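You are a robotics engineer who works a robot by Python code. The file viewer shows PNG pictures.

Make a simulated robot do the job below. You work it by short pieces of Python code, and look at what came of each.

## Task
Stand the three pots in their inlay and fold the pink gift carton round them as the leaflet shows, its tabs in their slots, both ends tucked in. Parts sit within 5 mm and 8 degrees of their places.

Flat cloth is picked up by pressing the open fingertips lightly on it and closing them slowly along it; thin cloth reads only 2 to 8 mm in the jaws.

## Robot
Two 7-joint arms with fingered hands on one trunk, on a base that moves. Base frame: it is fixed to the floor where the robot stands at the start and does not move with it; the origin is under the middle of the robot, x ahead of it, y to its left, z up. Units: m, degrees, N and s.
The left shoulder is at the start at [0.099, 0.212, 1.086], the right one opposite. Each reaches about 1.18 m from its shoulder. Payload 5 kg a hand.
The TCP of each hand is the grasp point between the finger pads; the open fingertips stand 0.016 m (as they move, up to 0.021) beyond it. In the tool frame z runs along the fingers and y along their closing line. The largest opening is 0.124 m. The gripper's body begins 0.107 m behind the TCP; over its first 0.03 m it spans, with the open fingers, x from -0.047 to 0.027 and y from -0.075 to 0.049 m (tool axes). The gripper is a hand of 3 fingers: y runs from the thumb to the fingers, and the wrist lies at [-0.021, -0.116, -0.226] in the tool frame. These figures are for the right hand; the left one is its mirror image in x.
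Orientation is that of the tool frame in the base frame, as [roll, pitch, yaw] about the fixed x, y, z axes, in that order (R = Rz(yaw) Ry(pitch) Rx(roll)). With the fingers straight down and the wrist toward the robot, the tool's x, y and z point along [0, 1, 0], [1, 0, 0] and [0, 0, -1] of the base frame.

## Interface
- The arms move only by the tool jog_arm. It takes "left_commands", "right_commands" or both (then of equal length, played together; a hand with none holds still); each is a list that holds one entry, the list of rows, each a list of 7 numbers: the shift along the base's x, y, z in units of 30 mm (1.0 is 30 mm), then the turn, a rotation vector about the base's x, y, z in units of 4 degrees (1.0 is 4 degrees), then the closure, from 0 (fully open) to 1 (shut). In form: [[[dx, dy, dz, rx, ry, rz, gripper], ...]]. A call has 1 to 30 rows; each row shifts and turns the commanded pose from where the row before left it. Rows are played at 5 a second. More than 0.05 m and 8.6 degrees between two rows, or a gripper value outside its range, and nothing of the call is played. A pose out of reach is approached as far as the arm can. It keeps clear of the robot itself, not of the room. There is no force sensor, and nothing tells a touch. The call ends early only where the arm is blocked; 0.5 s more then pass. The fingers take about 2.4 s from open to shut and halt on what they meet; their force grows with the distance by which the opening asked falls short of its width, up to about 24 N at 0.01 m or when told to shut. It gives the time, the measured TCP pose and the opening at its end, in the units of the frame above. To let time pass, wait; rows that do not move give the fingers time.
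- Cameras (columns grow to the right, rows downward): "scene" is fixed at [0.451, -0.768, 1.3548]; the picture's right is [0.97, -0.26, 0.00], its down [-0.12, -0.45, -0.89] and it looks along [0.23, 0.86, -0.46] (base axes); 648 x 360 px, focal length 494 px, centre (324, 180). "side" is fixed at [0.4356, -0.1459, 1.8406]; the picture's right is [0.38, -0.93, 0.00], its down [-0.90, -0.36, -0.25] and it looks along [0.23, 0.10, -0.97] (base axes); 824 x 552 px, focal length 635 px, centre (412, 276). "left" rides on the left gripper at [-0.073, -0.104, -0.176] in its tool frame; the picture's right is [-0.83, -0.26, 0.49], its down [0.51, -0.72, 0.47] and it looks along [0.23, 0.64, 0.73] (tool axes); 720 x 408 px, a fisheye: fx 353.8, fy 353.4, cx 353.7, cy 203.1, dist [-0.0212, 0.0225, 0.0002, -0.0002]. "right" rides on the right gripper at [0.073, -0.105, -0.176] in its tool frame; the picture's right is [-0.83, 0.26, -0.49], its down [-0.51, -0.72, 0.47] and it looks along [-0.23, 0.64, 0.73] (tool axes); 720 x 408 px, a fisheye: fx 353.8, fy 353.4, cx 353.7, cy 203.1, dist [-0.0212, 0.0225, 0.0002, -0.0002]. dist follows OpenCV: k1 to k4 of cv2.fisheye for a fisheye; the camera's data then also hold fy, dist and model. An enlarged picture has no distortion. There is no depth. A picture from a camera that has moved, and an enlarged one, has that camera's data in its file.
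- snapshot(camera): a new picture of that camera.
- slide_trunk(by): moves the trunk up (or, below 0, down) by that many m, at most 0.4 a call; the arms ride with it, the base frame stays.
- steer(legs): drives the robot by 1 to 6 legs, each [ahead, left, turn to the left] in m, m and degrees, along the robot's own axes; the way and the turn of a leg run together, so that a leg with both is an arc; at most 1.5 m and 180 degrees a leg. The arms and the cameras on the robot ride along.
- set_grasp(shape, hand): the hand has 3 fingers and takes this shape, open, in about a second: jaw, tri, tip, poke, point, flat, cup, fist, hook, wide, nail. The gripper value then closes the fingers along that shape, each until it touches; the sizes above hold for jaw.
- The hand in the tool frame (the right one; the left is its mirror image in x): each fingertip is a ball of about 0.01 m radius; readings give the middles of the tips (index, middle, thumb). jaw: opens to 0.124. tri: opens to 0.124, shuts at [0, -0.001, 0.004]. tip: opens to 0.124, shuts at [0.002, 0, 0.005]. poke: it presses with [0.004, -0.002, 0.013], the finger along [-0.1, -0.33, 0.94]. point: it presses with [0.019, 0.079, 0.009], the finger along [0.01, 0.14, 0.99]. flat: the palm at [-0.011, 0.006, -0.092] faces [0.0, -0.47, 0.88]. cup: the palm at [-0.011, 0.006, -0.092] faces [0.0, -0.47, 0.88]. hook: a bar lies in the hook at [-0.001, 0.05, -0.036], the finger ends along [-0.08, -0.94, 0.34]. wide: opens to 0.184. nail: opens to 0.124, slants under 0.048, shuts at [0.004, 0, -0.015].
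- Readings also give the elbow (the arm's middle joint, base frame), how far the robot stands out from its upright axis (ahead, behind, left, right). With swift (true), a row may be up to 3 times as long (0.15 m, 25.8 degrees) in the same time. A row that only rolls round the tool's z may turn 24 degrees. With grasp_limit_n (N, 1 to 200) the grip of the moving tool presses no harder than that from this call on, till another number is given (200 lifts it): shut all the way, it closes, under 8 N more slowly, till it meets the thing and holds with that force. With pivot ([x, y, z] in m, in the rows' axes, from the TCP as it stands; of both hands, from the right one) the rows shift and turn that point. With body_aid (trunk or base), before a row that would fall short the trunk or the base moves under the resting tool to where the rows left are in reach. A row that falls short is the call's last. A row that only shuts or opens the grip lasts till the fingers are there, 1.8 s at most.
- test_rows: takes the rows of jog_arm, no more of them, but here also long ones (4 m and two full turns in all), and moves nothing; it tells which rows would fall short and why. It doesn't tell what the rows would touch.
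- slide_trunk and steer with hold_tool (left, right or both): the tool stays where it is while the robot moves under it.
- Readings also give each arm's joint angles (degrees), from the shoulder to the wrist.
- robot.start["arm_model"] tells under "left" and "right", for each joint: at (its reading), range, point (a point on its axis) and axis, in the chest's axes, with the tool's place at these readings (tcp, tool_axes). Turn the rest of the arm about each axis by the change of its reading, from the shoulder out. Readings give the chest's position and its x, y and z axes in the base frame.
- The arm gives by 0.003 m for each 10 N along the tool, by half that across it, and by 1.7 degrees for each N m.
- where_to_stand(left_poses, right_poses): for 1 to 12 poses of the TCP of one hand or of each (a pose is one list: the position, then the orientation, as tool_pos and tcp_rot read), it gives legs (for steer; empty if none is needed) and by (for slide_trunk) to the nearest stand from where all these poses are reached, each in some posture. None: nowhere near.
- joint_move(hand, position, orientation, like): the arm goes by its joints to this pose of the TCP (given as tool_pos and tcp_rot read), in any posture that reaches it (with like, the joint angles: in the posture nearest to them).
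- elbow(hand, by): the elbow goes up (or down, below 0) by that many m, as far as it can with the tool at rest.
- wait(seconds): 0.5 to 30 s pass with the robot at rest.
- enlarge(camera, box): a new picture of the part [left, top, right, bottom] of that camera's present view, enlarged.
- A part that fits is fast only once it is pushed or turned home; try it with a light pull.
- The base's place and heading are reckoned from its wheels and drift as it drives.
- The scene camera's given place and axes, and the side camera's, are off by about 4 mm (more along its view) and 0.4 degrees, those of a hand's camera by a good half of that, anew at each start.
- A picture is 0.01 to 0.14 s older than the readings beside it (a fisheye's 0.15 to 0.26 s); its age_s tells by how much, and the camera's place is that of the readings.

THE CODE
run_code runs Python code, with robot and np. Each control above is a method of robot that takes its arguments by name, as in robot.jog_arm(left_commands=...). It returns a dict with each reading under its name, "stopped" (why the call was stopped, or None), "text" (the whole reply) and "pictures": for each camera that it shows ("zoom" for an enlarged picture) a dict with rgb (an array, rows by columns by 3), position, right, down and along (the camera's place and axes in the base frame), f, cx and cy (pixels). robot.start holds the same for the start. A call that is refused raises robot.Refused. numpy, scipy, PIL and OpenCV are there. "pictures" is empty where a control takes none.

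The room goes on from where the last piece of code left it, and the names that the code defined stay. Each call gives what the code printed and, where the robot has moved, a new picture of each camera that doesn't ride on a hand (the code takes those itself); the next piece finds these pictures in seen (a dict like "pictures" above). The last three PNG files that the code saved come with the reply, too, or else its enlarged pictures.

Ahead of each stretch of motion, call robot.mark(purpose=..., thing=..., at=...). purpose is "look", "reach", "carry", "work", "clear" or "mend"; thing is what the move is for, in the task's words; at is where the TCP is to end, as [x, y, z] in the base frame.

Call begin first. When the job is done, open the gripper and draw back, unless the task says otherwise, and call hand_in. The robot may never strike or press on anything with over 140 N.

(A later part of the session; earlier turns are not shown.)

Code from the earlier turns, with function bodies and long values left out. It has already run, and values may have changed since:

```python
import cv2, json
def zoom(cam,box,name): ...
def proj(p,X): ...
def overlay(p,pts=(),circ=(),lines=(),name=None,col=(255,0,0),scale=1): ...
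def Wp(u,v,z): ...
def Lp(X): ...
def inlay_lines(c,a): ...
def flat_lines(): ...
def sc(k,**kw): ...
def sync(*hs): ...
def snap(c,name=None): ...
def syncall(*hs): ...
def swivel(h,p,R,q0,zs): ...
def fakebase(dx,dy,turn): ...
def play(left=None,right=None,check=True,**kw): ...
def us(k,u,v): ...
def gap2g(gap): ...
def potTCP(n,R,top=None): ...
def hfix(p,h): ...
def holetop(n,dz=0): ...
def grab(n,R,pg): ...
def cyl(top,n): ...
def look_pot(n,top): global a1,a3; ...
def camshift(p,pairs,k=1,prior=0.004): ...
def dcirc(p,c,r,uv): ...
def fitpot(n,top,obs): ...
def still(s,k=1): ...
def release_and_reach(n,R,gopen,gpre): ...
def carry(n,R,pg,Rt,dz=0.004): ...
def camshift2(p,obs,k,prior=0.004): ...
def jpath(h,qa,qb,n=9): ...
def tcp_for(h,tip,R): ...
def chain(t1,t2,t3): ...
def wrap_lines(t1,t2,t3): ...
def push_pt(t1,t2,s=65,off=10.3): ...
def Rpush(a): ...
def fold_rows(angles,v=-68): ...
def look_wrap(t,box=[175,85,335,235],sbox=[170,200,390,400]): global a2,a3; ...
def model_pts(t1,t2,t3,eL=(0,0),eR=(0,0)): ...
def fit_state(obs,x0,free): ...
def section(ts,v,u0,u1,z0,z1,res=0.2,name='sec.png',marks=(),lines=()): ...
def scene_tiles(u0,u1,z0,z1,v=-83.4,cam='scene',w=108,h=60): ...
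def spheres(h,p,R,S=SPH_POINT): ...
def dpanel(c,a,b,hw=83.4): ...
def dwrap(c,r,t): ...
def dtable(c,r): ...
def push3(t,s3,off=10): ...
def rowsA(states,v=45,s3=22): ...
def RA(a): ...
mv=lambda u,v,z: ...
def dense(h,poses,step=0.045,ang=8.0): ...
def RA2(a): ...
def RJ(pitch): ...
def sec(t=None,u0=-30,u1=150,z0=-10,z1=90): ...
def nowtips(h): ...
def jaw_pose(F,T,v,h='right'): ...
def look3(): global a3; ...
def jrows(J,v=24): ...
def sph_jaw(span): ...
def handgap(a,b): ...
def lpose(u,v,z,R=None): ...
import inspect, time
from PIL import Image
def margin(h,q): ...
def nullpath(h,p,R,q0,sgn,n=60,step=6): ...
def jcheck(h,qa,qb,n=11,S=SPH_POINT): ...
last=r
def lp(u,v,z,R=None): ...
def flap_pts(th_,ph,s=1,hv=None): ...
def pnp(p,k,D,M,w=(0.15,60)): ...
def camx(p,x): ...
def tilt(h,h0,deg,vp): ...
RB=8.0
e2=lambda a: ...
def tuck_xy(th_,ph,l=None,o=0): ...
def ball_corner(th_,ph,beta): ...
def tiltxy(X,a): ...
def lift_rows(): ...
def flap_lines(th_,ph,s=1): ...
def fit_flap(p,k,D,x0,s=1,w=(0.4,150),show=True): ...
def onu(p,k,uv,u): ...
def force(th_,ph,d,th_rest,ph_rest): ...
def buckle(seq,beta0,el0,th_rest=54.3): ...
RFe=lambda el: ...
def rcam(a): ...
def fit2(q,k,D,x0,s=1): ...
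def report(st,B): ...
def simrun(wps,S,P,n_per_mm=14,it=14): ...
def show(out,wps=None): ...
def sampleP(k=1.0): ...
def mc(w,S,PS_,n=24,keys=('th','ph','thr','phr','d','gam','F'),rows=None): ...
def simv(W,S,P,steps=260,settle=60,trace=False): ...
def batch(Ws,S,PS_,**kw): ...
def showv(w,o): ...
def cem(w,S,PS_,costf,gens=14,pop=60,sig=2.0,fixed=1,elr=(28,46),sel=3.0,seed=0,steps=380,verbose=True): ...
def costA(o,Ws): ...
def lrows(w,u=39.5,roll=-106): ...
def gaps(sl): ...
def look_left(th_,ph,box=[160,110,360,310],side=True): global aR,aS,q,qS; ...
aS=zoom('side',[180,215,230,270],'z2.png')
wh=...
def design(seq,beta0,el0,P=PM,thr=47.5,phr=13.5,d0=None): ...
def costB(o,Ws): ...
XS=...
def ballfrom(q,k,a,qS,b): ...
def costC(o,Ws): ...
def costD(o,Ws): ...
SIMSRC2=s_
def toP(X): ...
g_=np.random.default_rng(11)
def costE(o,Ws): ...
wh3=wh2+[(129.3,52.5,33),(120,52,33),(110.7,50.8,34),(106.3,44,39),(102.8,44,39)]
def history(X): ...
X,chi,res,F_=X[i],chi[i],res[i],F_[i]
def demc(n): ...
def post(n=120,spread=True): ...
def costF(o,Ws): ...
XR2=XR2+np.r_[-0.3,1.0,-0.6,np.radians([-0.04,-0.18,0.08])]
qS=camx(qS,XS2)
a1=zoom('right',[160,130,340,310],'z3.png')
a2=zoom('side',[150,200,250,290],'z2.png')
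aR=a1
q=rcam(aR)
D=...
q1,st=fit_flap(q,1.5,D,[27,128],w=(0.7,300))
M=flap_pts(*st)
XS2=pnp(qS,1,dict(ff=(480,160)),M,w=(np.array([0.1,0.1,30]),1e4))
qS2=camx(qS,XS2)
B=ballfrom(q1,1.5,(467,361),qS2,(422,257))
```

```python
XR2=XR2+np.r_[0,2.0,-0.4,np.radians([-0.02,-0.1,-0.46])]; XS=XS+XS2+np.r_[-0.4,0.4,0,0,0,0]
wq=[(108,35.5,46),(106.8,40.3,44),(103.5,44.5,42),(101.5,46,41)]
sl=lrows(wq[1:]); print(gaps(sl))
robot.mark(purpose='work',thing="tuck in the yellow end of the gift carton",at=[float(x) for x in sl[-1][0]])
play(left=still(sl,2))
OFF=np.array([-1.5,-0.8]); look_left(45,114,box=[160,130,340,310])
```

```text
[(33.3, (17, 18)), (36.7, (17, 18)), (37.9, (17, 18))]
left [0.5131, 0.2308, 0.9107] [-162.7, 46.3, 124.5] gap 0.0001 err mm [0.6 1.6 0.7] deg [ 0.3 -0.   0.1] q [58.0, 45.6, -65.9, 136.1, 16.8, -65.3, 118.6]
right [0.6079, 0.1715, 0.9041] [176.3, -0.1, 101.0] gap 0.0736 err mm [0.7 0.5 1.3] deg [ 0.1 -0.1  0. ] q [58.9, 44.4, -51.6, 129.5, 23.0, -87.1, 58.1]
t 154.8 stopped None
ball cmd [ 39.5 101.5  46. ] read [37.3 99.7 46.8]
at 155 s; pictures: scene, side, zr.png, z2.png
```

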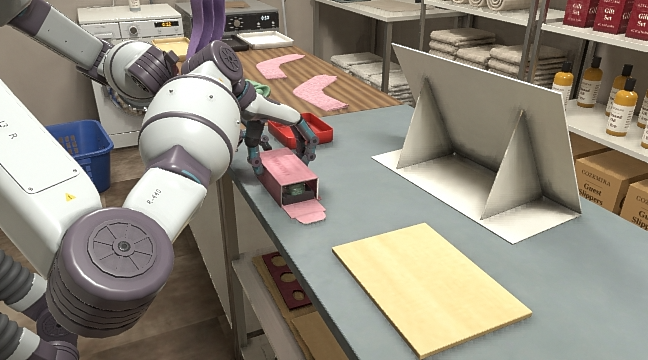

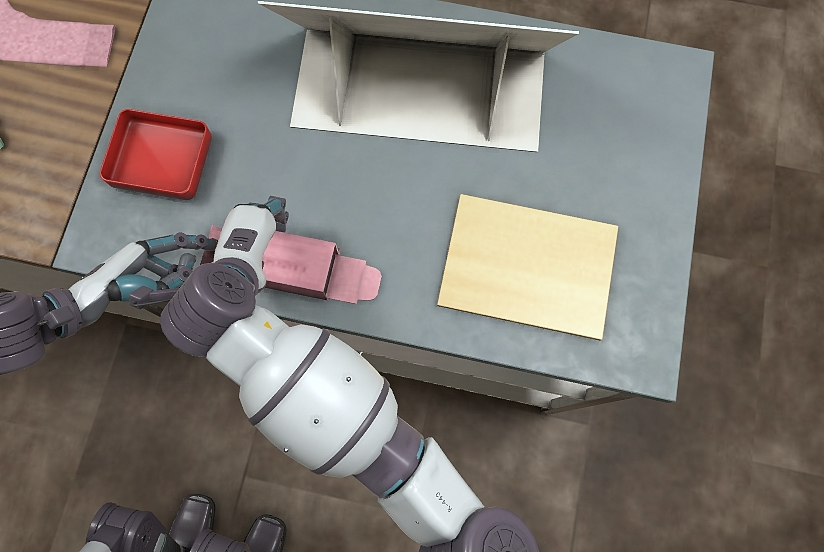

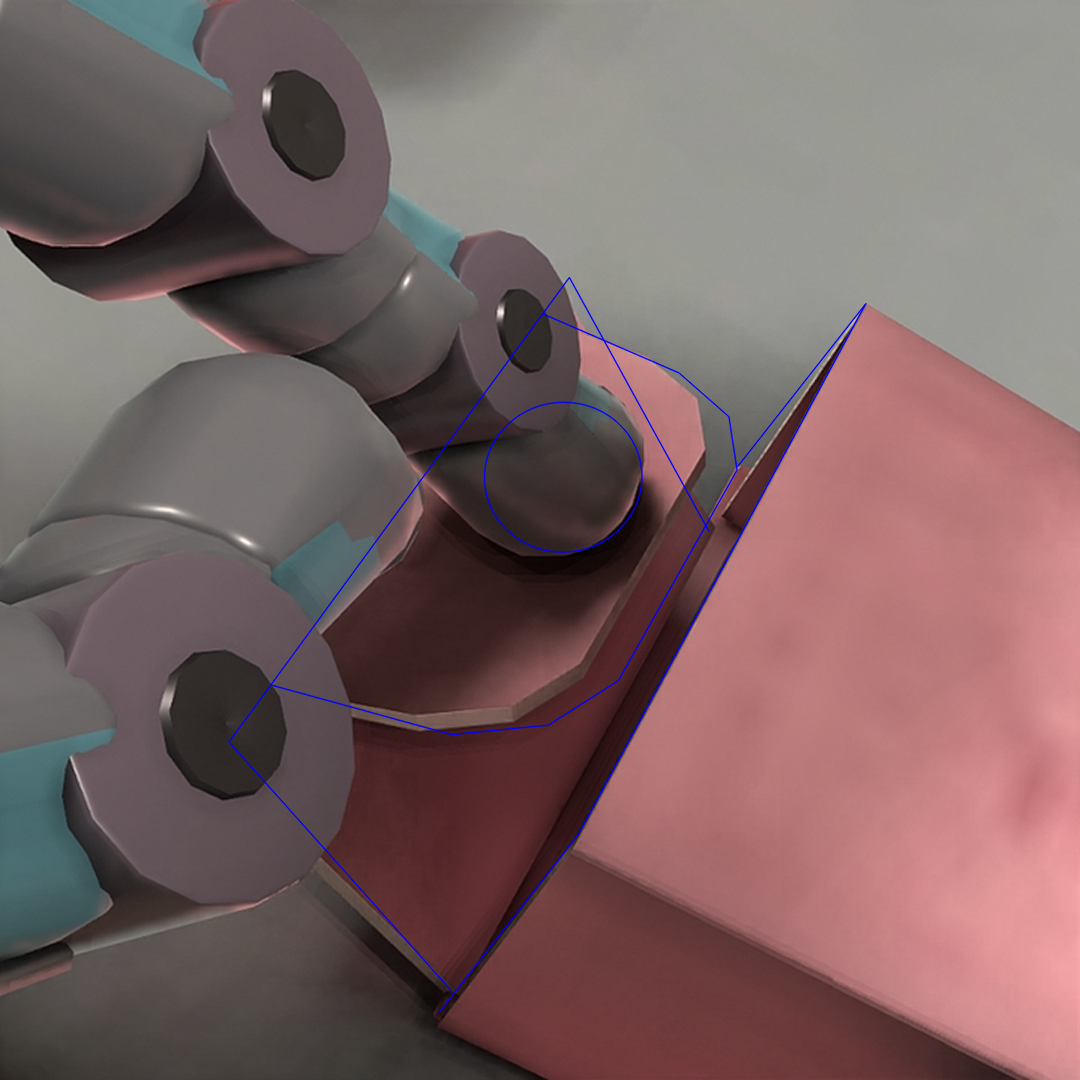

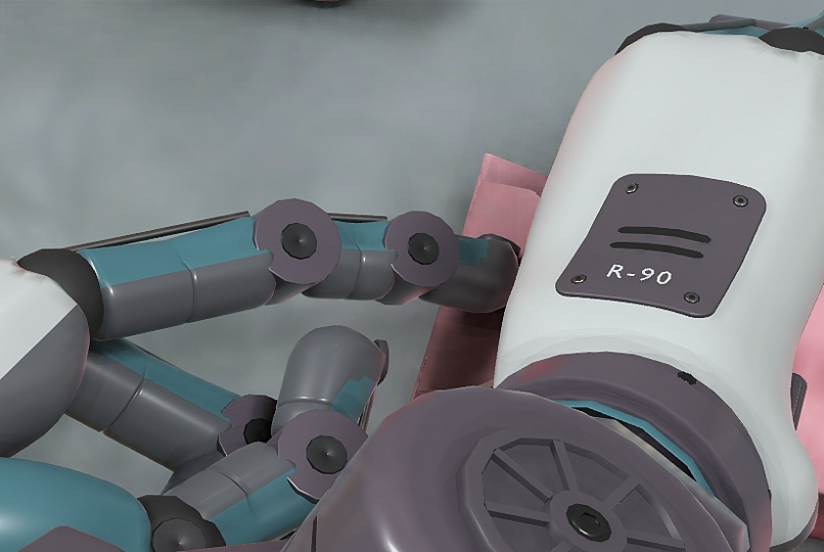

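```python
D=dict(C3=(866,303),c1=(437,1016),far=(739,467),t1o=(648,364),t2o=(698,400),t3o=(704,451),t4o=(578,665),t4=(583,678),t5o=(510,707),t5=(515,721),t6o=(415,715),t6=(420,731))
q1,st=fit_flap(q,1.5,D,[40,116],w=(0.7,300))
M=flap_pts(*st); print(proj(qS,Wp(*M['ff'])))
B=ballfrom(q1,1.5,(525,331),qS,(424,249)); report(st,B)
PS,_=post()
for p in PS: p['mu']=g_.uniform(0.3,0.6); p['muc']=g_.uniform(0.4,1.0); p['ke']*=g_.uniform(0.8,2.0); p['kt']*=g_.uniform(0.6,1.1); p['ox']=g_.uniform(0.3,1.6); p['oz']=g_.uniform(-1.3,0.3)
S2=[st[0],st[1],38,70,B[1],B[2]]
for wq in ([(101.5,46,41),(101.5,46,41),(96,48,37),(91.5,49.3,33),(89.5,49.6,31),(97,55,31)],[(101.5,46,41),(101.5,46,41),(104,45,36),(96,48,30),(91,49.3,27),(89.5,49.6,27),(97,55,30)]):
    showv(wq,batch([wq],S2,PS,steps=500)[0]); print()
```

```text
cam [ 0.1 -0.1 -0.4] [ 0.04 -0.04  0.05] theta,phi [ 39.5 118. ] tip [90.9 40.6] crease [119.1  29. ] res {'C3': 0.5, 'c1': 1.8, 'far': 1.0, 't1o': 4.2, 't2o': 0.2, 't3o': 1.5, 't4o': 3.1, 't4': 1.1, 't5o': 0.6, 't5': 1.2, 't6o': 2.4, 't6': 2.5}
[[489.301  154.8344]]
dip [ 37.2 113.1  67.1] [0.2, 0.2] ball [ 38.  104.3  46.1] true-cmd [-1.5  2.8  0.1]
ball [ 38.  104.3  46.1] d 20.3 off 8.9
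fulcrum d 40.6 off -7.6
[101.5  46.   41. ] th=40/41/41 ph=112/115/117 thr=38/38/38 phr=70/70/70 bx=102/103/104 bz=46/47/48 d=21/21/22 F=1/2/3 tx=90/91/91 tz=41/42/44
[96 48 37] th=48/49/50 ph=111/114/116 thr=38/38/38 phr=70/70/70 bx=97/98/98 bz=48/49/50 d=19/20/21 F=1/2/3 tx=84/85/85 tz=42/43/45
[91.5 49.3 33. ] th=55/56/57 ph=109/113/116 thr=38/38/38 phr=70/70/70 bx=92/93/94 bz=49/50/51 d=18/18/20 F=2/2/3 tx=79/79/80 tz=42/44/45
[89.5 49.6 31. ] th=56/58/59 ph=109/113/116 thr=38/38/38 phr=70/70/70 bx=92/92/92 bz=49/50/52 d=17/18/19 F=2/3/3 tx=78/78/79 tz=42/44/45
[97 55 31] th=55/57/58 ph=106/106/107 thr=38/38/38 phr=70/70/70 bx=97/98/99 bz=54/54/55 d=14/15/17 F=0/0/0 tx=79/79/81 tz=47/47/47

[101.5  46.   41. ] th=40/41/41 ph=112/115/117 thr=38/38/38 phr=70/70/70 bx=102/103/104 bz=46/47/48 d=21/21/22 F=1/2/3 tx=90/91/91 tz=41/42/44
[104  45  36] th=38/38/39 ph=111/114/117 thr=38/38/38 phr=70/70/70 bx=105/105/106 bz=45/46/47 d=20/21/22 F=1/2/3 tx=92/93/93 tz=41/42/44
[96 48 30] th=47/50/51 ph=110/113/116 thr=38/38/38 phr=70/70/70 bx=97/98/99 bz=48/49/50 d=18/19/22 F=1/2/3 tx=83/84/86 tz=42/44/45
[91.  49.3 27. ] th=54/58/58 ph=109/112/116 thr=38/38/38 phr=70/70/70 bx=92/93/93 bz=49/50/51 d=17/17/21 F=2/2/3 tx=78/78/81 tz=42/44/46
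[89.5 49.6 27. ] th=54/59/59 ph=109/112/116 thr=38/38/38 phr=70/70/70 bx=92/92/92 bz=49/50/52 d=17/17/21 F=2/3/4 tx=77/77/81 tz=42/44/45
[97 55 30] th=53/58/59 ph=103/106/107 thr=38/38/38 phr=70/70/70 bx=97/98/99 bz=54/55/55 d=13/15/20 F=0/0/0 tx=78/79/83 tz=47/47/49
at 155 s; pictures: none, as the robot has not moved
```

```python
wq=[(101.5,46,41),(98.5,46.8,36),(95,47.8,31),(91.5,48.8,28),(89.2,49.2,27)]
sl=lrows(wq[1:]); print(gaps(sl))
for a in sl[-1:]:
    c,r_=spheres('left',a[0],a[1]); print(c[[1,5,9,10]].round().tolist(),dtable(c,r_).min().round())
robot.mark(purpose='work',thing="tuck in the yellow end of the gift carton",at=[float(x) for x in sl[-1][0]])
play(left=still(sl,1))
OFF=np.array([-2.5,-0.2]); look_left(57,113,box=[160,130,340,310])
```

```text
[(47.7, (17, 18)), (57.4, (17, 18)), (59.4, (6, 12)), (57.7, (6, 12))]
[[37.0, 103.0, 57.0], [1.0, 112.0, 78.0], [-25.0, 125.0, 48.0], [-57.0, 124.0, 60.0]] 35.0
left [0.5156, 0.2188, 0.9146] [-151.7, 58.9, 133.2] gap 0.0001 err mm [0.8 1.  0.9] deg [ 0.1 -0.   0. ] q [50.2, 47.3, -62.1, 133.7, 12.1, -48.4, 124.6]
right [0.6078, 0.1716, 0.9041] [176.5, 0.0, 101.0] gap 0.0745 err mm [0.6 0.6 1.3] deg [-0.   0.1  0. ] q [58.8, 44.4, -51.6, 129.4, 23.1, -87.0, 58.1]
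t 156.4 stopped None
ball cmd [39.5 89.2 49.2] read [39.2 87.5 49.8]
at 156 s; pictures: scene, side, zr.png, z2.png
```

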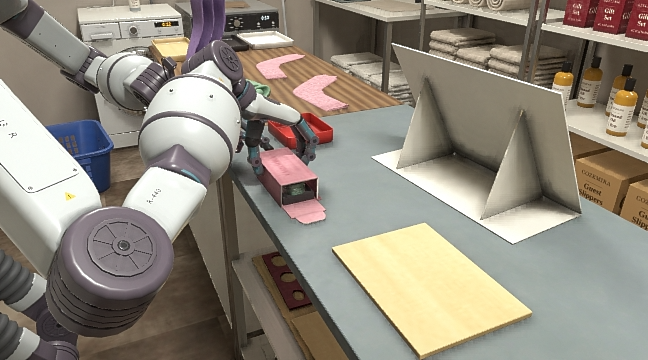

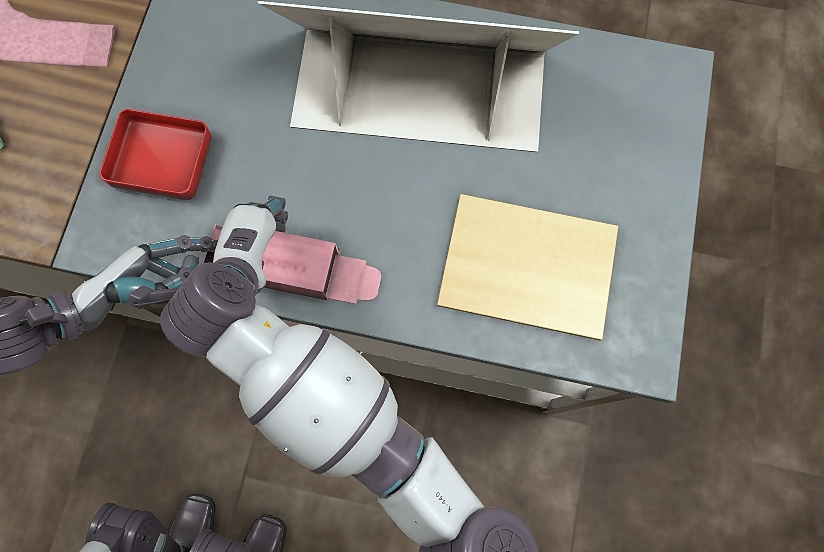

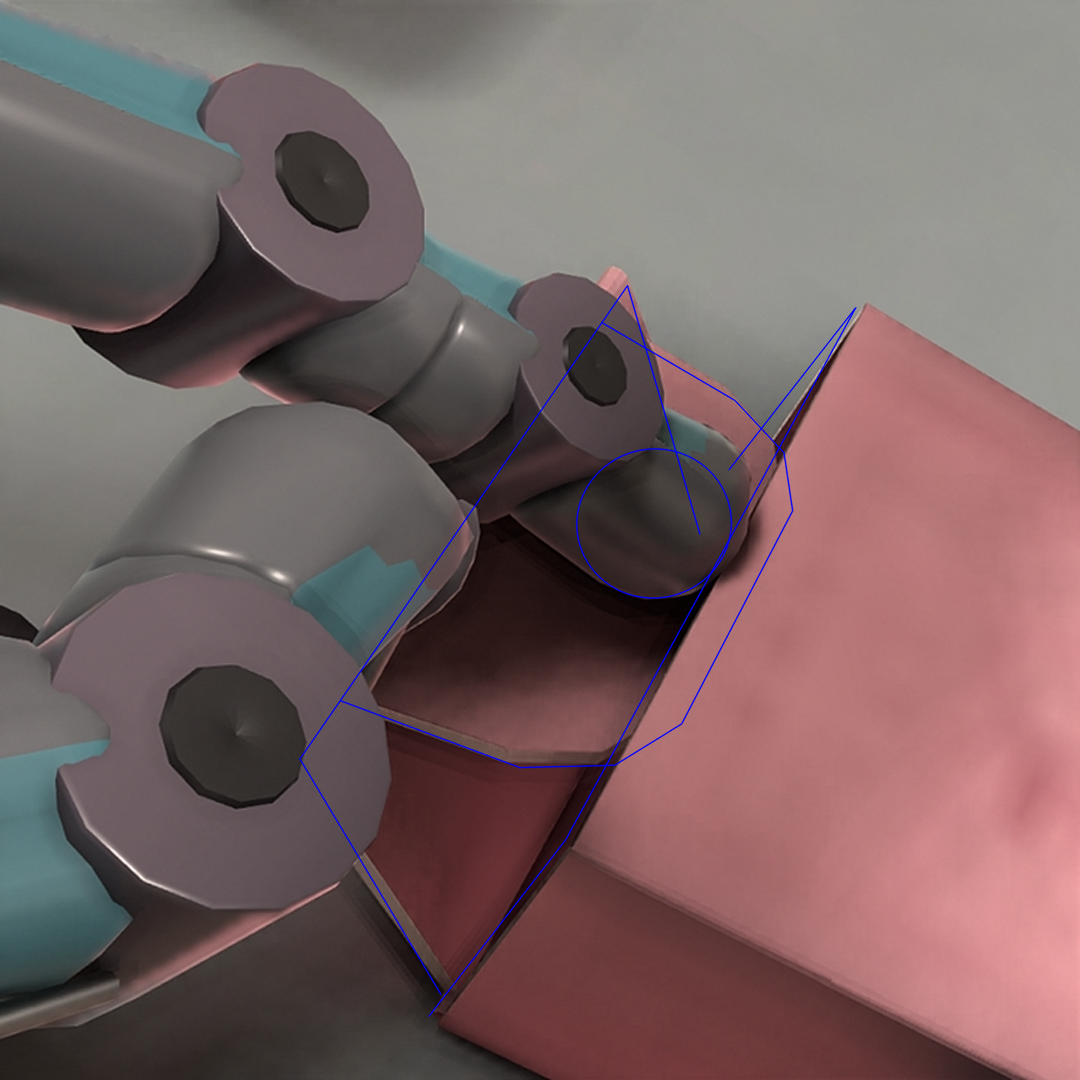

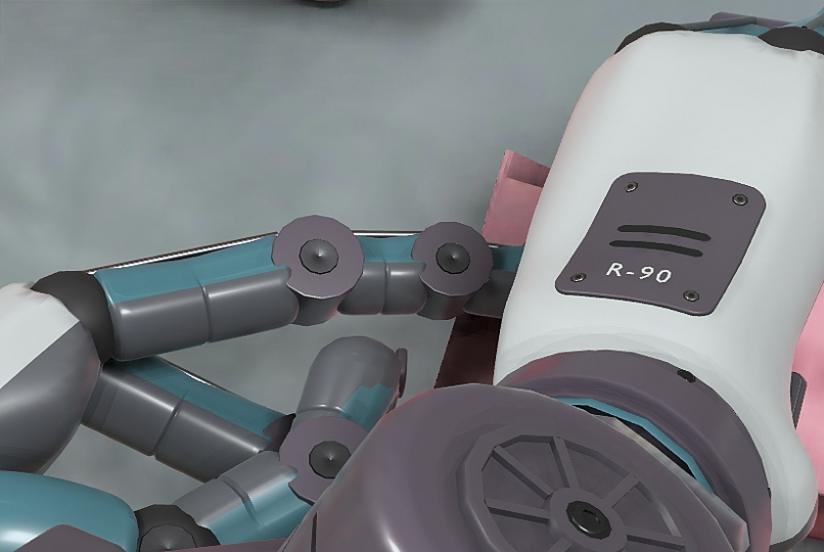

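```python
wq=[(89.2,49.2,27),(94,54,28),(107,53.5,29),(118,46,30),(121,36,30),(112,34,30),(102,35,30),(94,36,30),(89.5,36.5,30)]
sl=lrows(wq[1:]); print(gaps(sl))
robot.mark(purpose='work',thing="push the yellow end of the gift carton shut",at=[float(x) for x in sl[-1][0]])
play(left=still(sl,1))
OFF=np.array([-2.5,-0.2]); look_left(92,88,box=[160,130,340,310])
aL=zoom('left',[300,130,420,250],'zl.png')
```

```text
[(61.5, (6, 12)), (73.8, (6, 12)), (81.0, (17, 18)), (83.4, (17, 18)), (74.9, (17, 18)), (65.7, (17, 18)), (58.4, (17, 18)), (54.3, (17, 18))]
left [0.5156, 0.2197, 0.9026] [-155.3, 56.7, 131.0] gap 0.119 err mm [0.9 1.8 1.7] deg [ 0.  -0.6  0.9] q [50.5, 46.3, -62.8, 133.4, 11.1, -51.5, 123.5]
right [0.608, 0.1707, 0.9043] [176.4, 0.0, 100.8] gap 0.0746 err mm [ 0.8 -0.3  1.5] deg [-0.   0.  -0.2] q [58.8, 44.4, -51.6, 129.4, 23.0, -87.1, 58.1]
t 158.7 stopped None
ball cmd [39.5 89.5 36.5] read [38.1 90.2 36.4]
at 159 s; pictures: scene, side, zr.png, z2.png, zl.png
```

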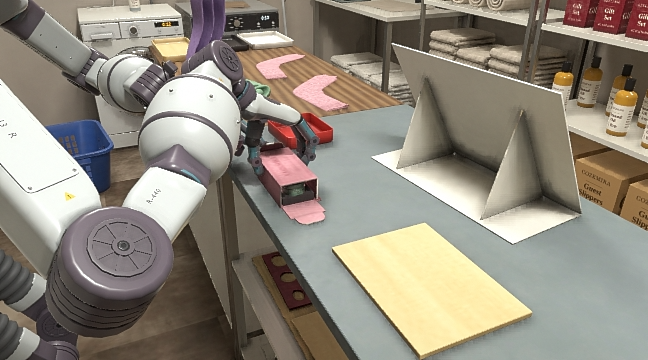

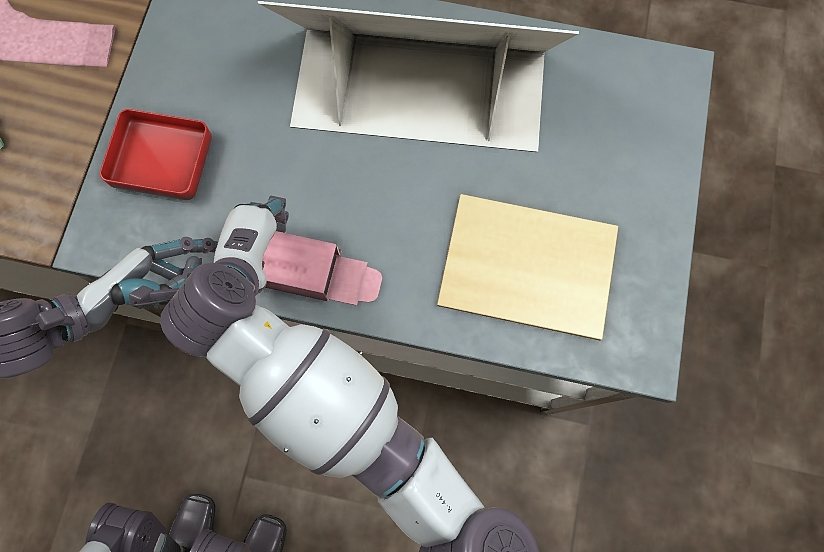

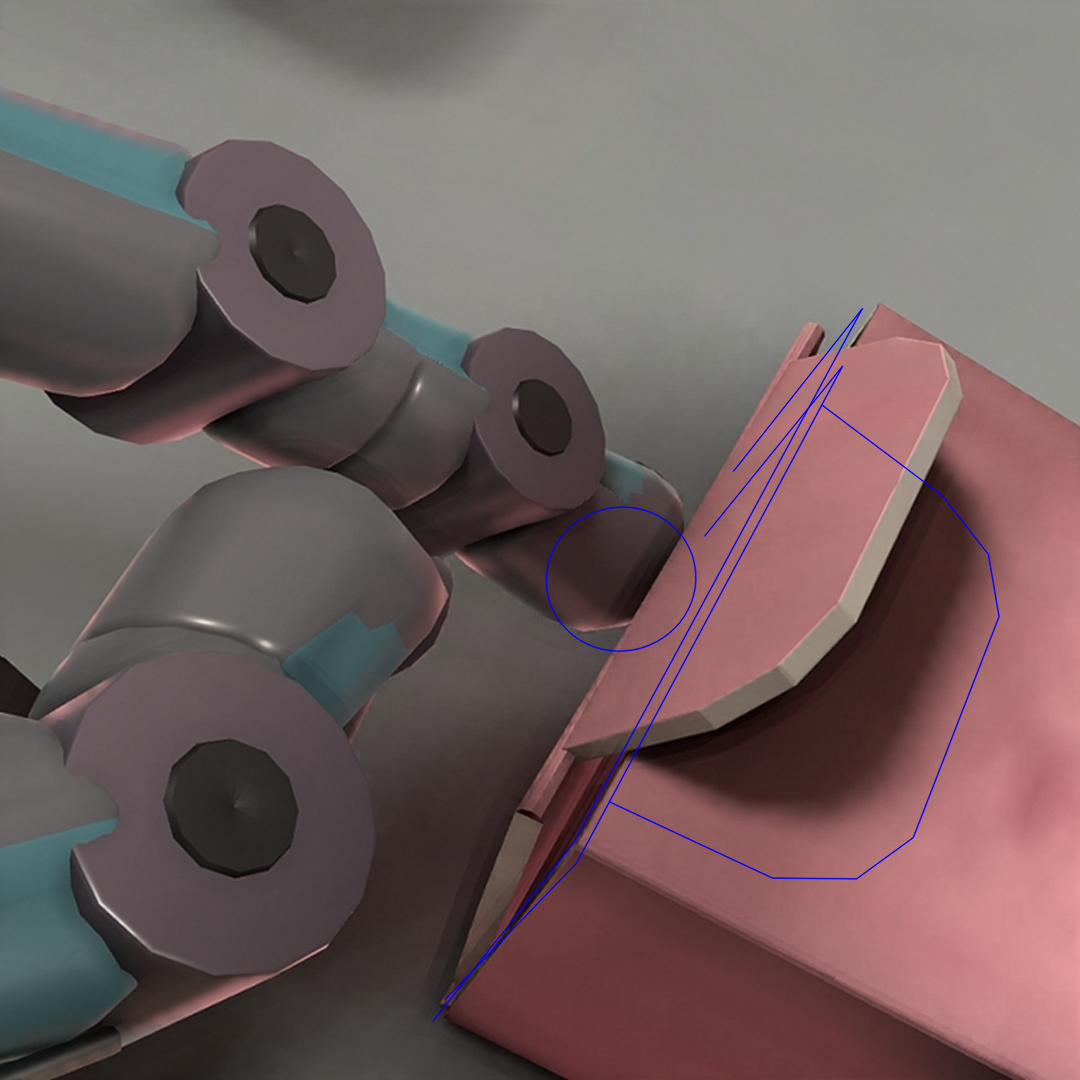

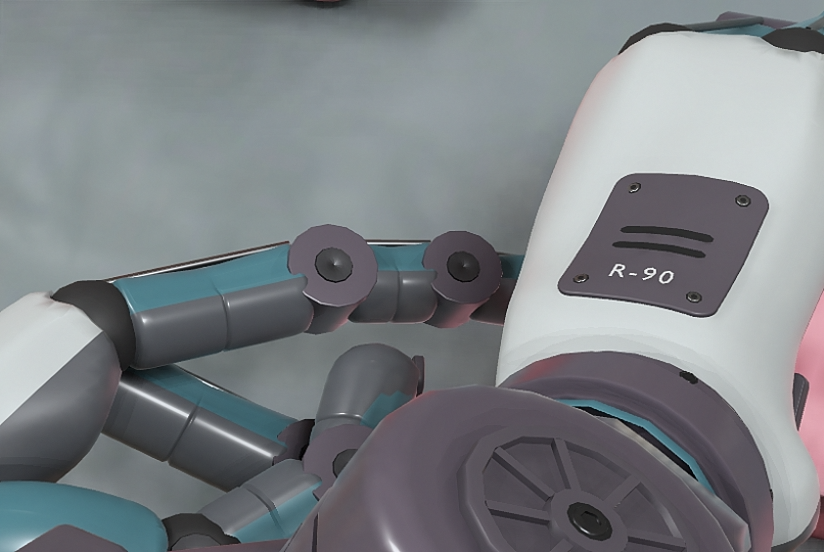

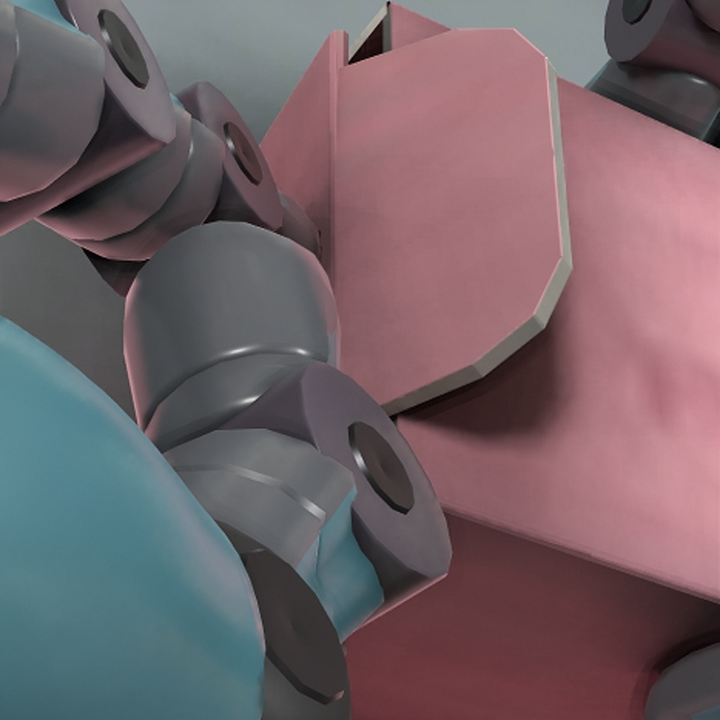

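```python
wq=[(89.5,36.5,30),(99,37,31),(111,38.5,33),(123,42,36),(125.5,51,39),(121.5,58.5,41)]
sl=lrows(wq[1:]); print(gaps(sl))
robot.mark(purpose='mend',thing="tuck of the yellow end, which slipped out over the top",at=[float(x) for x in sl[-1][0]])
play(left=still(sl,2))
OFF=np.array([-1,0]); look_left(45,70,box=[150,120,340,310])
```

```text
[(60.1, (17, 18)), (65.6, (17, 18)), (68.7, (17, 18)), (64.6, (17, 18)), (58.5, (17, 18))]
left [0.508, 0.2496, 0.9213] [-162.5, 46.4, 124.4] gap 0.119 err mm [-0.7  0.7 -1.2] deg [ 0.1  0.  -0.1] q [58.6, 48.6, -65.3, 137.5, 19.2, -63.9, 118.5]
right [0.6078, 0.1716, 0.9044] [176.3, 0.0, 101.0] gap 0.0746 err mm [0.6 0.6 1.6] deg [ 0.  -0.1  0. ] q [58.8, 44.4, -51.6, 129.4, 23.0, -87.0, 58.1]
t 160.5 stopped None
ball cmd [ 39.5 121.5  58.5] read [ 36.4 119.7  57.5]
at 161 s; pictures: scene, side, zr.png, z2.png
```

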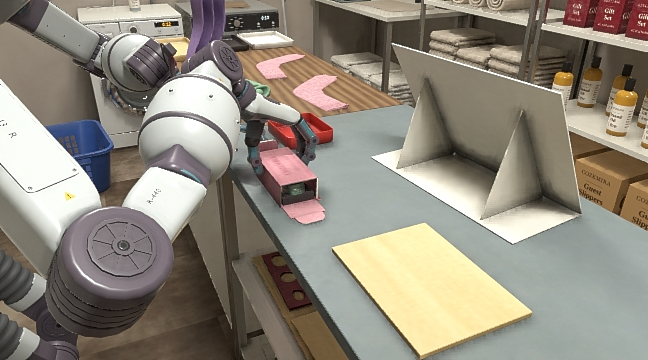

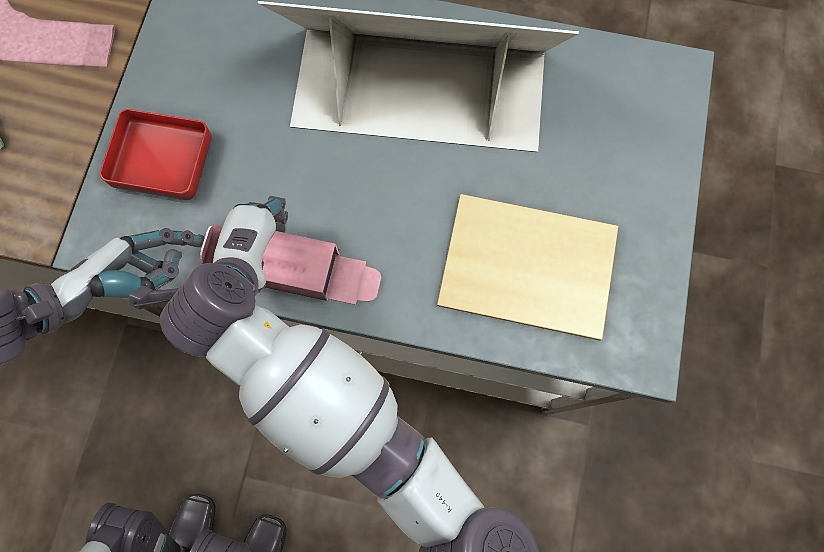

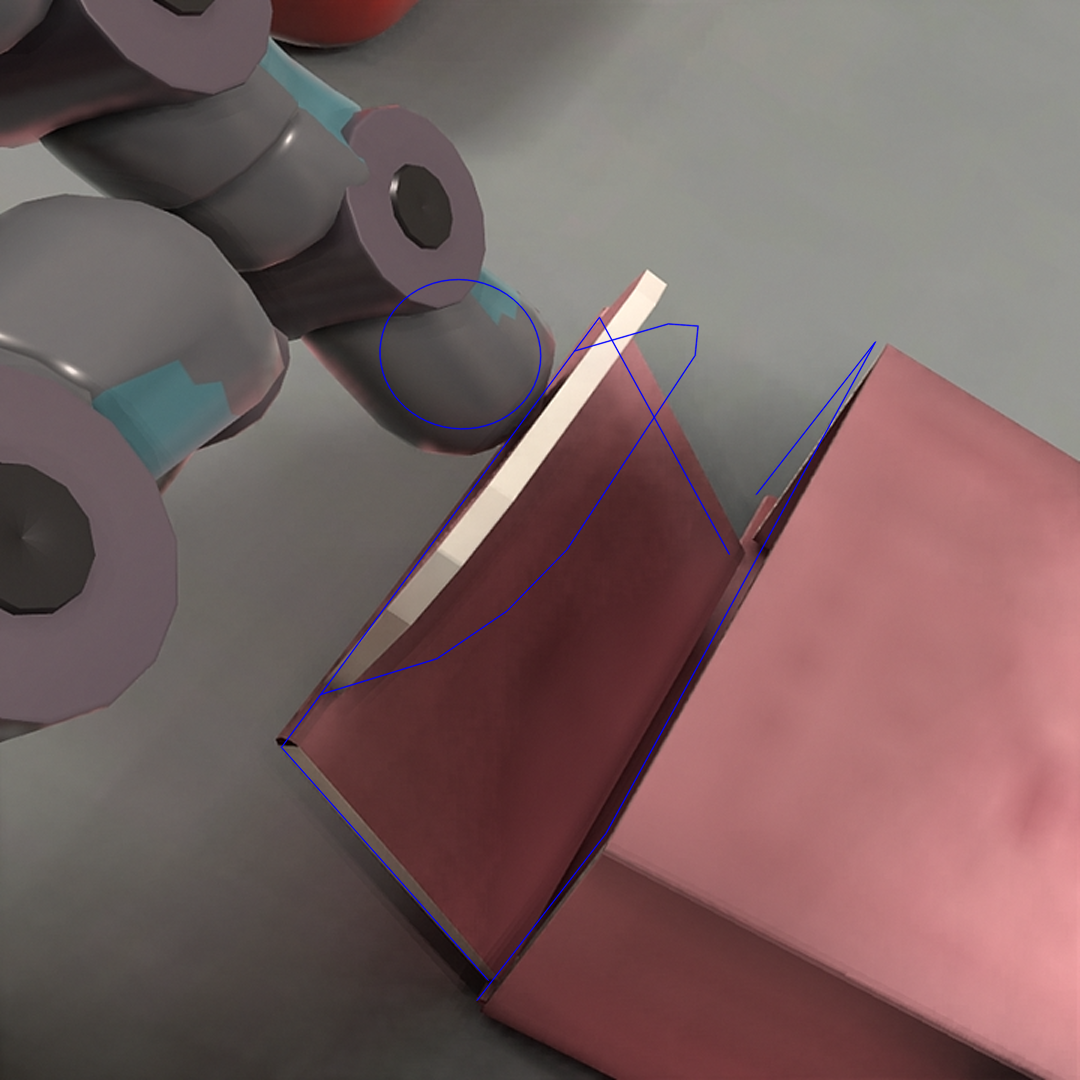

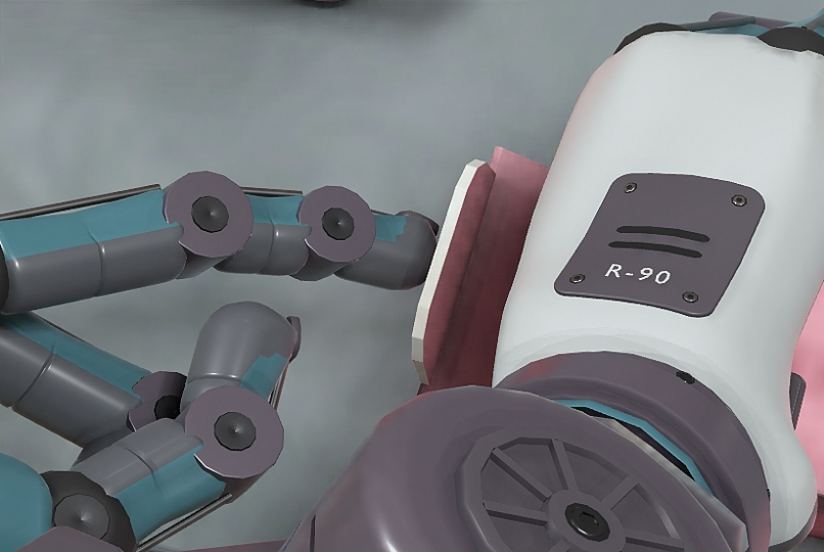

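```python
D=dict(C3=(887,344),c1=(482,1001),far=(767,496),fn=(287,742),t2o=(647,269),t2=(666,285),t4o=(490,486),t4=(512,499),t5o=(438,549),t5=(463,563),t6o=(388,609),t6=(410,623))
q1,st=fit_flap(q,1.5,D,[45,54],w=(0.7,300))
B=ballfrom(q1,1.5,(423,206),qS,(337,224)); report(st,B)
s_=SIMSRC2.replace("thr=np.clip(thr,ae*(th-Ee),th+Er); phr=np.clip(phr,at*(ph-Et),ph+Er);","thr=np.clip(thr,np.minimum(ae*(th-Ee),cape),th+Er); phr=np.clip(phr,np.minimum(at*(ph-Et),capt),ph+Er);")
s_=s_.replace("    pot=P.get(","    cape=(P['cape']/57.3).astype(f32); capt=(P['capt']/57.3).astype(f32)\n    pot=P.get(")
SIMSRC3=s_; exec(s_)
NAMES=['mu','muc','c','ox','oz','lke','lr','Ee','ae','Et','at','Er','fe','ft','cape','capt']
LO=np.array([0.25,0.2,0.35,-0.3,-1.3,np.log(0.15),np.log(0.6),0,0.4,0,0.4,10,0,0,30,30]); HI=np.array([0.7,1.1,1.1,2.0,1.0,np.log(2),np.log(5),30,1,30,1,60,14,14,50,54])
wh4=wh3+[(108,39,44),(108,35.5,46),(108,35.5,46),(101.5,46,41),(95,47.8,31),(89.2,49.2,27),(94,54,28)]
def history(X):
    P=toP(X); N=len(X); S=np.zeros((N,6)); S[:,0]=47;S[:,1]=7;S[:,2]=np.maximum(0,P['ae']*(45-P['Ee']));S[:,4]=139.8;S[:,5]=56.5
    O=simv(np.tile(np.array(wh,float),(N,1,1)),S,P,steps=300,settle=60)
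    thr=O[:,-1,2]; phr=O[:,-1,3]; S=np.c_[np.full(N,45.6),np.full(N,16.9),45.6-P['fe'],np.maximum(0,16.9-P['ft']),np.full(N,138.5),np.full(N,69)]
    O2=simv(np.tile(np.array(wh4,float),(N,1,1)),S,P,steps=330,settle=220); k=len(wh3)-2
    res=np.stack([(O[:,0,1]-7.2)/3,(O[:,3,0]-72.3)/1.3,(O[:,3,1]-5.2)/3,(O[:,9,0]-87.7)/1,(O[:,9,1]-11)/4,(O[:,9,4]-91.2)/1.2,(O[:,9,5]-63.3)/1.5,(phr+P['ft']-16.9)/4,(thr+P['fe']-45.6)/1.5,(O2[:,1,0]-19.6)/1.2,(O2[:,1,1]-86.5)/2,(O2[:,1,7]-1.5)/1.5,(O2[:,5,0]-37.2)/2,(O2[:,5,1]-58.5)/3,
      (O2[:,k,0]-59)/1.5,(O2[:,k,1]-89.2)/2.5,(O2[:,k,4]-106.5)/1,(O2[:,k,5]-50.2)/1,(O2[:,k,7]-11)/3,(O2[:,k+3,0]-29)/3,(O2[:,k+3,1]-134)/5,(O2[:,k+4,0]-39.5)/2,(O2[:,k+4,1]-118)/3,(O2[:,k+6,0]-54.5)/2],1)
    return np.nan_to_num((res**2).sum(1),nan=1e9),res,O2[:,k+3]
X=np.tile(X[np.argsort(chi)[:250]],(14,1)); X=np.c_[X,g_.uniform(38,50,len(X)),g_.uniform(38,52,len(X))]; X=np.clip(X+0.12*(HI-LO)*g_.standard_normal(X.shape),LO,HI); X[:,0]=g_.uniform(0.27,0.55,len(X))
t0=time.time(); chi,res,F_=history(X); i=np.argsort(chi)[:500]; X,chi,res,F_=X[i],chi[i],res[i],F_[i]
demc(12); print(time.time()-t0)
```

```text
cam [-0.4 -0.1 -0.7] [-0.04 -0.02  0.62] theta,phi [44.5 55.2] tip [111.3  62. ] crease [116.5  31.9] res {'C3': 0.2, 'c1': 1.5, 'far': 0.5, 'fn': 0.7, 't2o': 1.3, 't2': 0.7, 't4o': 3.9, 't4': 2.5, 't5o': 0.4, 't5': 1.9, 't6o': 2.3, 't6': 2.6}
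dip [ 36.9 132.   76.8] [0.1, 0.1] ball [ 37.7 123.2  55.8] true-cmd [-1.8  1.7 -2.7]
ball [ 37.7 123.2  55.8] d 22.4 off 9.4
fulcrum d 23.7 off 27.6
[18.5 22.7 24.2 25.6]
mu [0.26 0.28 0.28 0.29 0.33]
muc [0.95 1.03 1.06 1.09 1.1 ]
c [0.53 0.59 0.63 0.67 0.75]
ox [0.31 0.55 0.7  0.82 1.05]
oz [-0.8  -0.46 -0.33 -0.12  0.33]
Ee [15.69 21.79 25.04 26.93 29.53]
ae [0.55 0.6  0.64 0.69 0.74]
Et [28.57 29.23 29.75 29.93 30.  ]
at [0.58 0.66 0.67 0.69 0.71]
Er [28.55 35.66 38.63 40.63 46.58]
fe [ 2.08  6.96  8.13  9.01 10.01]
ft [ 7.92  8.58  9.18 10.06 10.96]
cape [37.05 38.24 39.82 41.51 47.69]
capt [47.18 48.77 49.39 49.83 52.  ]
ke [0.2  0.22 0.24 0.26 0.28]
kt [0.77 0.86 0.88 0.9  0.93]
[ 0.6 -0.7  1.3 -0.5  2.3 -0.5 -1.3  0.9  0.4  0.1  0.5  0.4 -0.   0.7  0.8  0.7 -0.5 -1.2 -0.6  1.  -1.2 -0.9 -1.  -0.2]
[[ 31.2 126.6  35.6  47.2 110.2  37.3  14.8   4.2  93.1  33.7]
 [ 32.  128.2  37.5  49.4 110.5  37.7  16.    4.9  93.9  34.4]
 [ 33.3 129.8  43.5  52.  110.8  38.3  16.6   5.2  94.3  35.5]]
70.75846338272095
at 161 s; pictures: none, as the robot has not moved
```

```python
s_=SIMSRC3.replace("cz=a[:,1]+d[:,1]*t+oz;","cz=a[:,1]+d[:,1]*t+oz\n            if hx is None: hx,hz=cx,cz-bl\n            hx=np.clip(hx,cx-0.5*bl,cx+0.5*bl); hz=np.clip(hz,cz-bl,cz+bl); cx,cz=hx,hz;").replace("    pot=P.get(","    hx=None; bl=P.get('bl',np.zeros(len(W))).astype(f32)\n    pot=P.get(")
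SIMSRC4=s_; exec(s_)
def spreadPS():
    PS,_=post()
    for i,p in enumerate(PS):
        p['mu']=g_.uniform(0.24,0.48); p['muc']=g_.uniform(0.4,1.1); p['ke']*=g_.uniform(0.8,2.5); p['kt']*=g_.uniform(0.7,1.3); p['ox']=g_.uniform(0.3,2.2); p['oz']=g_.uniform(-1.8,0); p['bl']=g_.uniform(0.3,1.4); p['fe']*=g_.uniform(0.2,1); p['ft']*=g_.uniform(0.3,1)
    return PS
PS=spreadPS(); S3=np.array([[44.5,55,44.5-p['fe']*0.8,53-p['ft'],123,56.5] for p in PS])
def costG(o,Ws):
    f=o[:,:,-1]; m=o[:,:,-3]
    e=1.0*np.maximum(f[...,8]-75,0)+3*np.maximum(f[...,9]-47.5,0)+0.1*np.maximum(o[...,1].max(2)-125,0)+0.5*np.maximum(o[...,7].max(2)-7,0)+0.7*np.maximum(np.abs(m[...,9]-43)-1.5,0)+0.3*np.maximum(np.abs(m[...,8]-89)-2,0)
    return np.sqrt((e**2).mean(1))+0.012*np.linalg.norm(np.diff(Ws[:,:,:2],axis=1),axis=2).sum(1)+0.01*np.abs(np.diff(Ws[:,:,2],axis=1)).sum(1)
w=[(121.5,58.5,41),(121,68,50),(117,72,54),(115,59,54),(121,43,52),(129,30,50),(130,20.5,48),(120,35,40),(106,44,30),(89.5,49,25),(89,57,25)]
showv(w,batch([w],S3,PS,steps=600)[0])
t0=time.time(); wG=cem(w,S3[:30],PS[:30],costG,steps=450,elr=(25,56),gens=18,sig=2.0); showv(wG,batch([wG],S3,PS,steps=700)[0]); print(time.time()-t0)
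```

```text
[121  68  50] th=44/44/45 ph=53/53/53 thr=37/40/44 phr=43/47/50 bx=122/123/124 bz=65/66/67 d=32/33/34 F=0/0/0 tx=112/112/112 tz=62/62/62
[117  72  54] th=44/44/45 ph=53/53/53 thr=37/40/44 phr=43/47/50 bx=118/119/120 bz=69/70/71 d=36/38/39 F=0/0/0 tx=112/112/112 tz=62/62/62
[115  59  54] th=32/45/48 ph=58/64/80 thr=37/40/44 phr=43/47/50 bx=116/117/118 bz=58/59/61 d=23/26/35 F=0/1/2 tx=106/107/112 tz=52/61/63
[121  43  52] th=11/48/50 ph=54/56/102 thr=37/40/44 phr=43/47/50 bx=121/122/123 bz=42/43/45 d=5/8/35 F=0/0/3 tx=105/108/117 tz=37/63/64
[129  30  50] th=-0/48/49 ph=53/53/106 thr=34/40/44 phr=43/48/50 bx=129/130/131 bz=29/30/32 d=-9/-6/30 F=0/0/3 tx=107/109/122 tz=29/64/64
[130.   20.5  48. ] th=-0/47/49 ph=53/53/108 thr=34/40/44 phr=43/48/50 bx=130/131/133 bz=19/21/23 d=-18/-16/21 F=0/0/4 tx=107/109/121 tz=29/63/64
[120  35  40] th=20/50/52 ph=40/49/110 thr=34/40/44 phr=43/48/50 bx=121/122/124 bz=32/33/35 d=-5/-3/17 F=0/0/4 tx=105/108/113 tz=39/65/66
[106  44  30] th=44/70/72 ph=29/35/112 thr=34/40/44 phr=43/48/50 bx=107/108/110 bz=41/42/46 d=-5/-3/13 F=1/1/6 tx=87/91/94 tz=44/72/73
[89.5 49.  25. ] th=67/86/87 ph=22/30/111 thr=34/40/44 phr=43/48/50 bx=92/95/96 bz=45/47/52 d=-5/-3/10 F=5/7/9 tx=69/73/76 tz=42/73/74
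[89 57 25] th=69/85/86 ph=31/36/103 thr=34/40/44 phr=43/48/50 bx=90/92/93 bz=54/56/56 d=5/7/12 F=0/2/4 tx=69/72/74 tz=47/71/73
cost 3.79
[118.2  69.5  46. ] th=44/45/45 ph=53/53/54 thr=37/40/44 phr=43/47/50 bx=119/120/121 bz=67/68/69 d=34/35/36 F=0/0/0 tx=111/112/112 tz=62/62/63
[114.2  74.4  56. ] th=44/45/45 ph=53/53/53 thr=37/40/44 phr=43/47/50 bx=115/116/117 bz=72/73/74 d=39/40/41 F=0/0/0 tx=112/112/112 tz=62/62/63
[113.1  59.   55.1] th=30/31/33 ph=76/80/83 thr=37/40/44 phr=43/47/50 bx=114/115/116 bz=59/60/61 d=36/37/37 F=1/2/2 tx=111/112/112 tz=51/52/53
[117.6  45.9  48.3] th=13/15/17 ph=97/100/102 thr=37/40/44 phr=45/48/50 bx=118/119/120 bz=46/47/48 d=35/36/36 F=2/2/3 tx=114/115/116 tz=38/40/41
[126.4  30.8  45.9] th=-1/-0/1 ph=104/108/111 thr=27/38/44 phr=46/49/51 bx=127/128/129 bz=30/32/35 d=28/30/36 F=1/2/5 tx=118/120/123 tz=29/29/30
[129.9  23.3  38.6] th=-0/2/7 ph=101/105/109 thr=27/38/44 phr=46/49/51 bx=131/132/133 bz=23/24/25 d=16/21/23 F=2/2/3 tx=118/120/122 tz=29/31/34
[120.2  36.7  37.6] th=18/20/27 ph=101/106/109 thr=27/38/44 phr=46/49/51 bx=122/123/124 bz=35/36/37 d=14/18/21 F=2/3/4 tx=106/108/111 tz=38/41/44
[105.8  44.4  32.4] th=40/42/48 ph=104/110/115 thr=27/38/44 phr=46/49/51 bx=108/109/110 bz=44/45/46 d=10/14/17 F=3/4/6 tx=87/90/93 tz=42/45/48
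[94.7 48.8 27.3] th=52/59/62 ph=105/111/116 thr=27/38/44 phr=46/49/51 bx=96/97/99 bz=48/50/51 d=9/12/17 F=3/5/6 tx=75/78/83 tz=42/45/47
[86.7 53.1 27.2] th=59/67/71 ph=102/104/107 thr=30/38/44 phr=46/49/51 bx=91/91/91 bz=52/53/53 d=9/12/20 F=4/5/7 tx=68/71/78 tz=46/47/47
49.903796911239624
at 161 s; pictures: none, as the robot has not moved
```

```python
w=[(121.5,58.5,41),(119,63,35),(104,56,33),(102,46,38),(107,40,42),(106,42,40),(92,47,35),(92,57,35)]
showv(w,batch([w],S3,PS,steps=600)[0])
t0=time.time(); wH=cem(w,S3[:30],PS[:30],costG,steps=450,elr=(25,48),gens=24,sig=2.5); showv(wH,batch([wH],S3,PS,steps=700)[0]); print(time.time()-t0)
```

```text
[119  63  35] th=45/45/46 ph=53/54/55 thr=37/40/44 phr=43/47/50 bx=120/121/122 bz=60/61/62 d=27/28/29 F=0/0/0 tx=110/111/112 tz=62/63/63
[104  56  33] th=48/52/61 ph=61/78/85 thr=37/40/44 phr=43/47/50 bx=105/106/107 bz=56/57/58 d=14/20/23 F=1/2/2 tx=90/93/94 tz=56/59/66
[102  46  38] th=43/49/76 ph=48/105/113 thr=37/40/44 phr=44/49/51 bx=103/105/106 bz=46/48/51 d=-4/15/19 F=1/4/7 tx=78/86/90 tz=43/47/69
[107  40  42] th=32/39/74 ph=48/118/123 thr=37/40/44 phr=44/49/52 bx=107/109/110 bz=39/42/45 d=-10/15/20 F=0/4/8 tx=79/91/95 tz=37/41/70
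[106  42  40] th=34/40/72 ph=48/118/122 thr=37/40/44 phr=44/49/52 bx=107/109/110 bz=40/42/45 d=-8/15/19 F=0/3/8 tx=81/91/95 tz=38/41/70
[92 47 35] th=47/57/85 ph=36/119/124 thr=37/41/44 phr=44/49/52 bx=93/95/97 bz=43/47/50 d=-6/15/23 F=2/4/8 tx=71/78/85 tz=38/40/71
[92 57 35] th=52/59/84 ph=38/105/107 thr=37/41/44 phr=44/49/52 bx=93/94/95 bz=54/55/56 d=5/17/26 F=0/0/1 tx=71/78/85 tz=47/47/71
cost 1.41
[121.1  61.5  39.1] th=44/44/45 ph=53/53/54 thr=37/40/44 phr=43/47/50 bx=122/123/124 bz=59/60/61 d=26/27/28 F=0/0/0 tx=112/112/112 tz=62/62/62
[98.4 52.7 37.4] th=51/53/60 ph=84/93/98 thr=37/40/44 phr=43/47/50 bx=100/101/102 bz=53/54/55 d=14/19/20 F=2/3/4 tx=83/86/87 tz=51/54/58
[99.3 49.4 37.9] th=49/51/58 ph=93/102/107 thr=37/40/44 phr=43/49/50 bx=100/101/102 bz=50/51/53 d=12/18/19 F=2/3/6 tx=81/85/87 tz=47/49/53
[106.4  43.8  39.4] th=37/39/46 ph=104/110/115 thr=37/40/44 phr=45/49/51 bx=107/108/109 bz=44/46/47 d=12/18/20 F=2/3/5 tx=89/93/95 tz=42/44/48
[100.7  47.2  40.5] th=43/45/52 ph=107/112/116 thr=37/40/44 phr=45/49/51 bx=102/103/104 bz=46/47/48 d=12/18/19 F=2/3/5 tx=84/88/89 tz=42/44/47
[91.8 49.6 41.8] th=55/58/64 ph=107/112/116 thr=37/41/44 phr=45/49/51 bx=93/94/95 bz=49/50/51 d=11/16/18 F=2/3/6 tx=74/78/80 tz=42/44/46
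[87.  51.9 25.4] th=62/64/71 ph=102/106/112 thr=37/41/44 phr=45/49/51 bx=91/91/92 bz=51/52/53 d=8/14/15 F=4/5/7 tx=69/74/75 tz=43/46/47
44.03108191490173
at 161 s; pictures: none, as the robot has not moved
```

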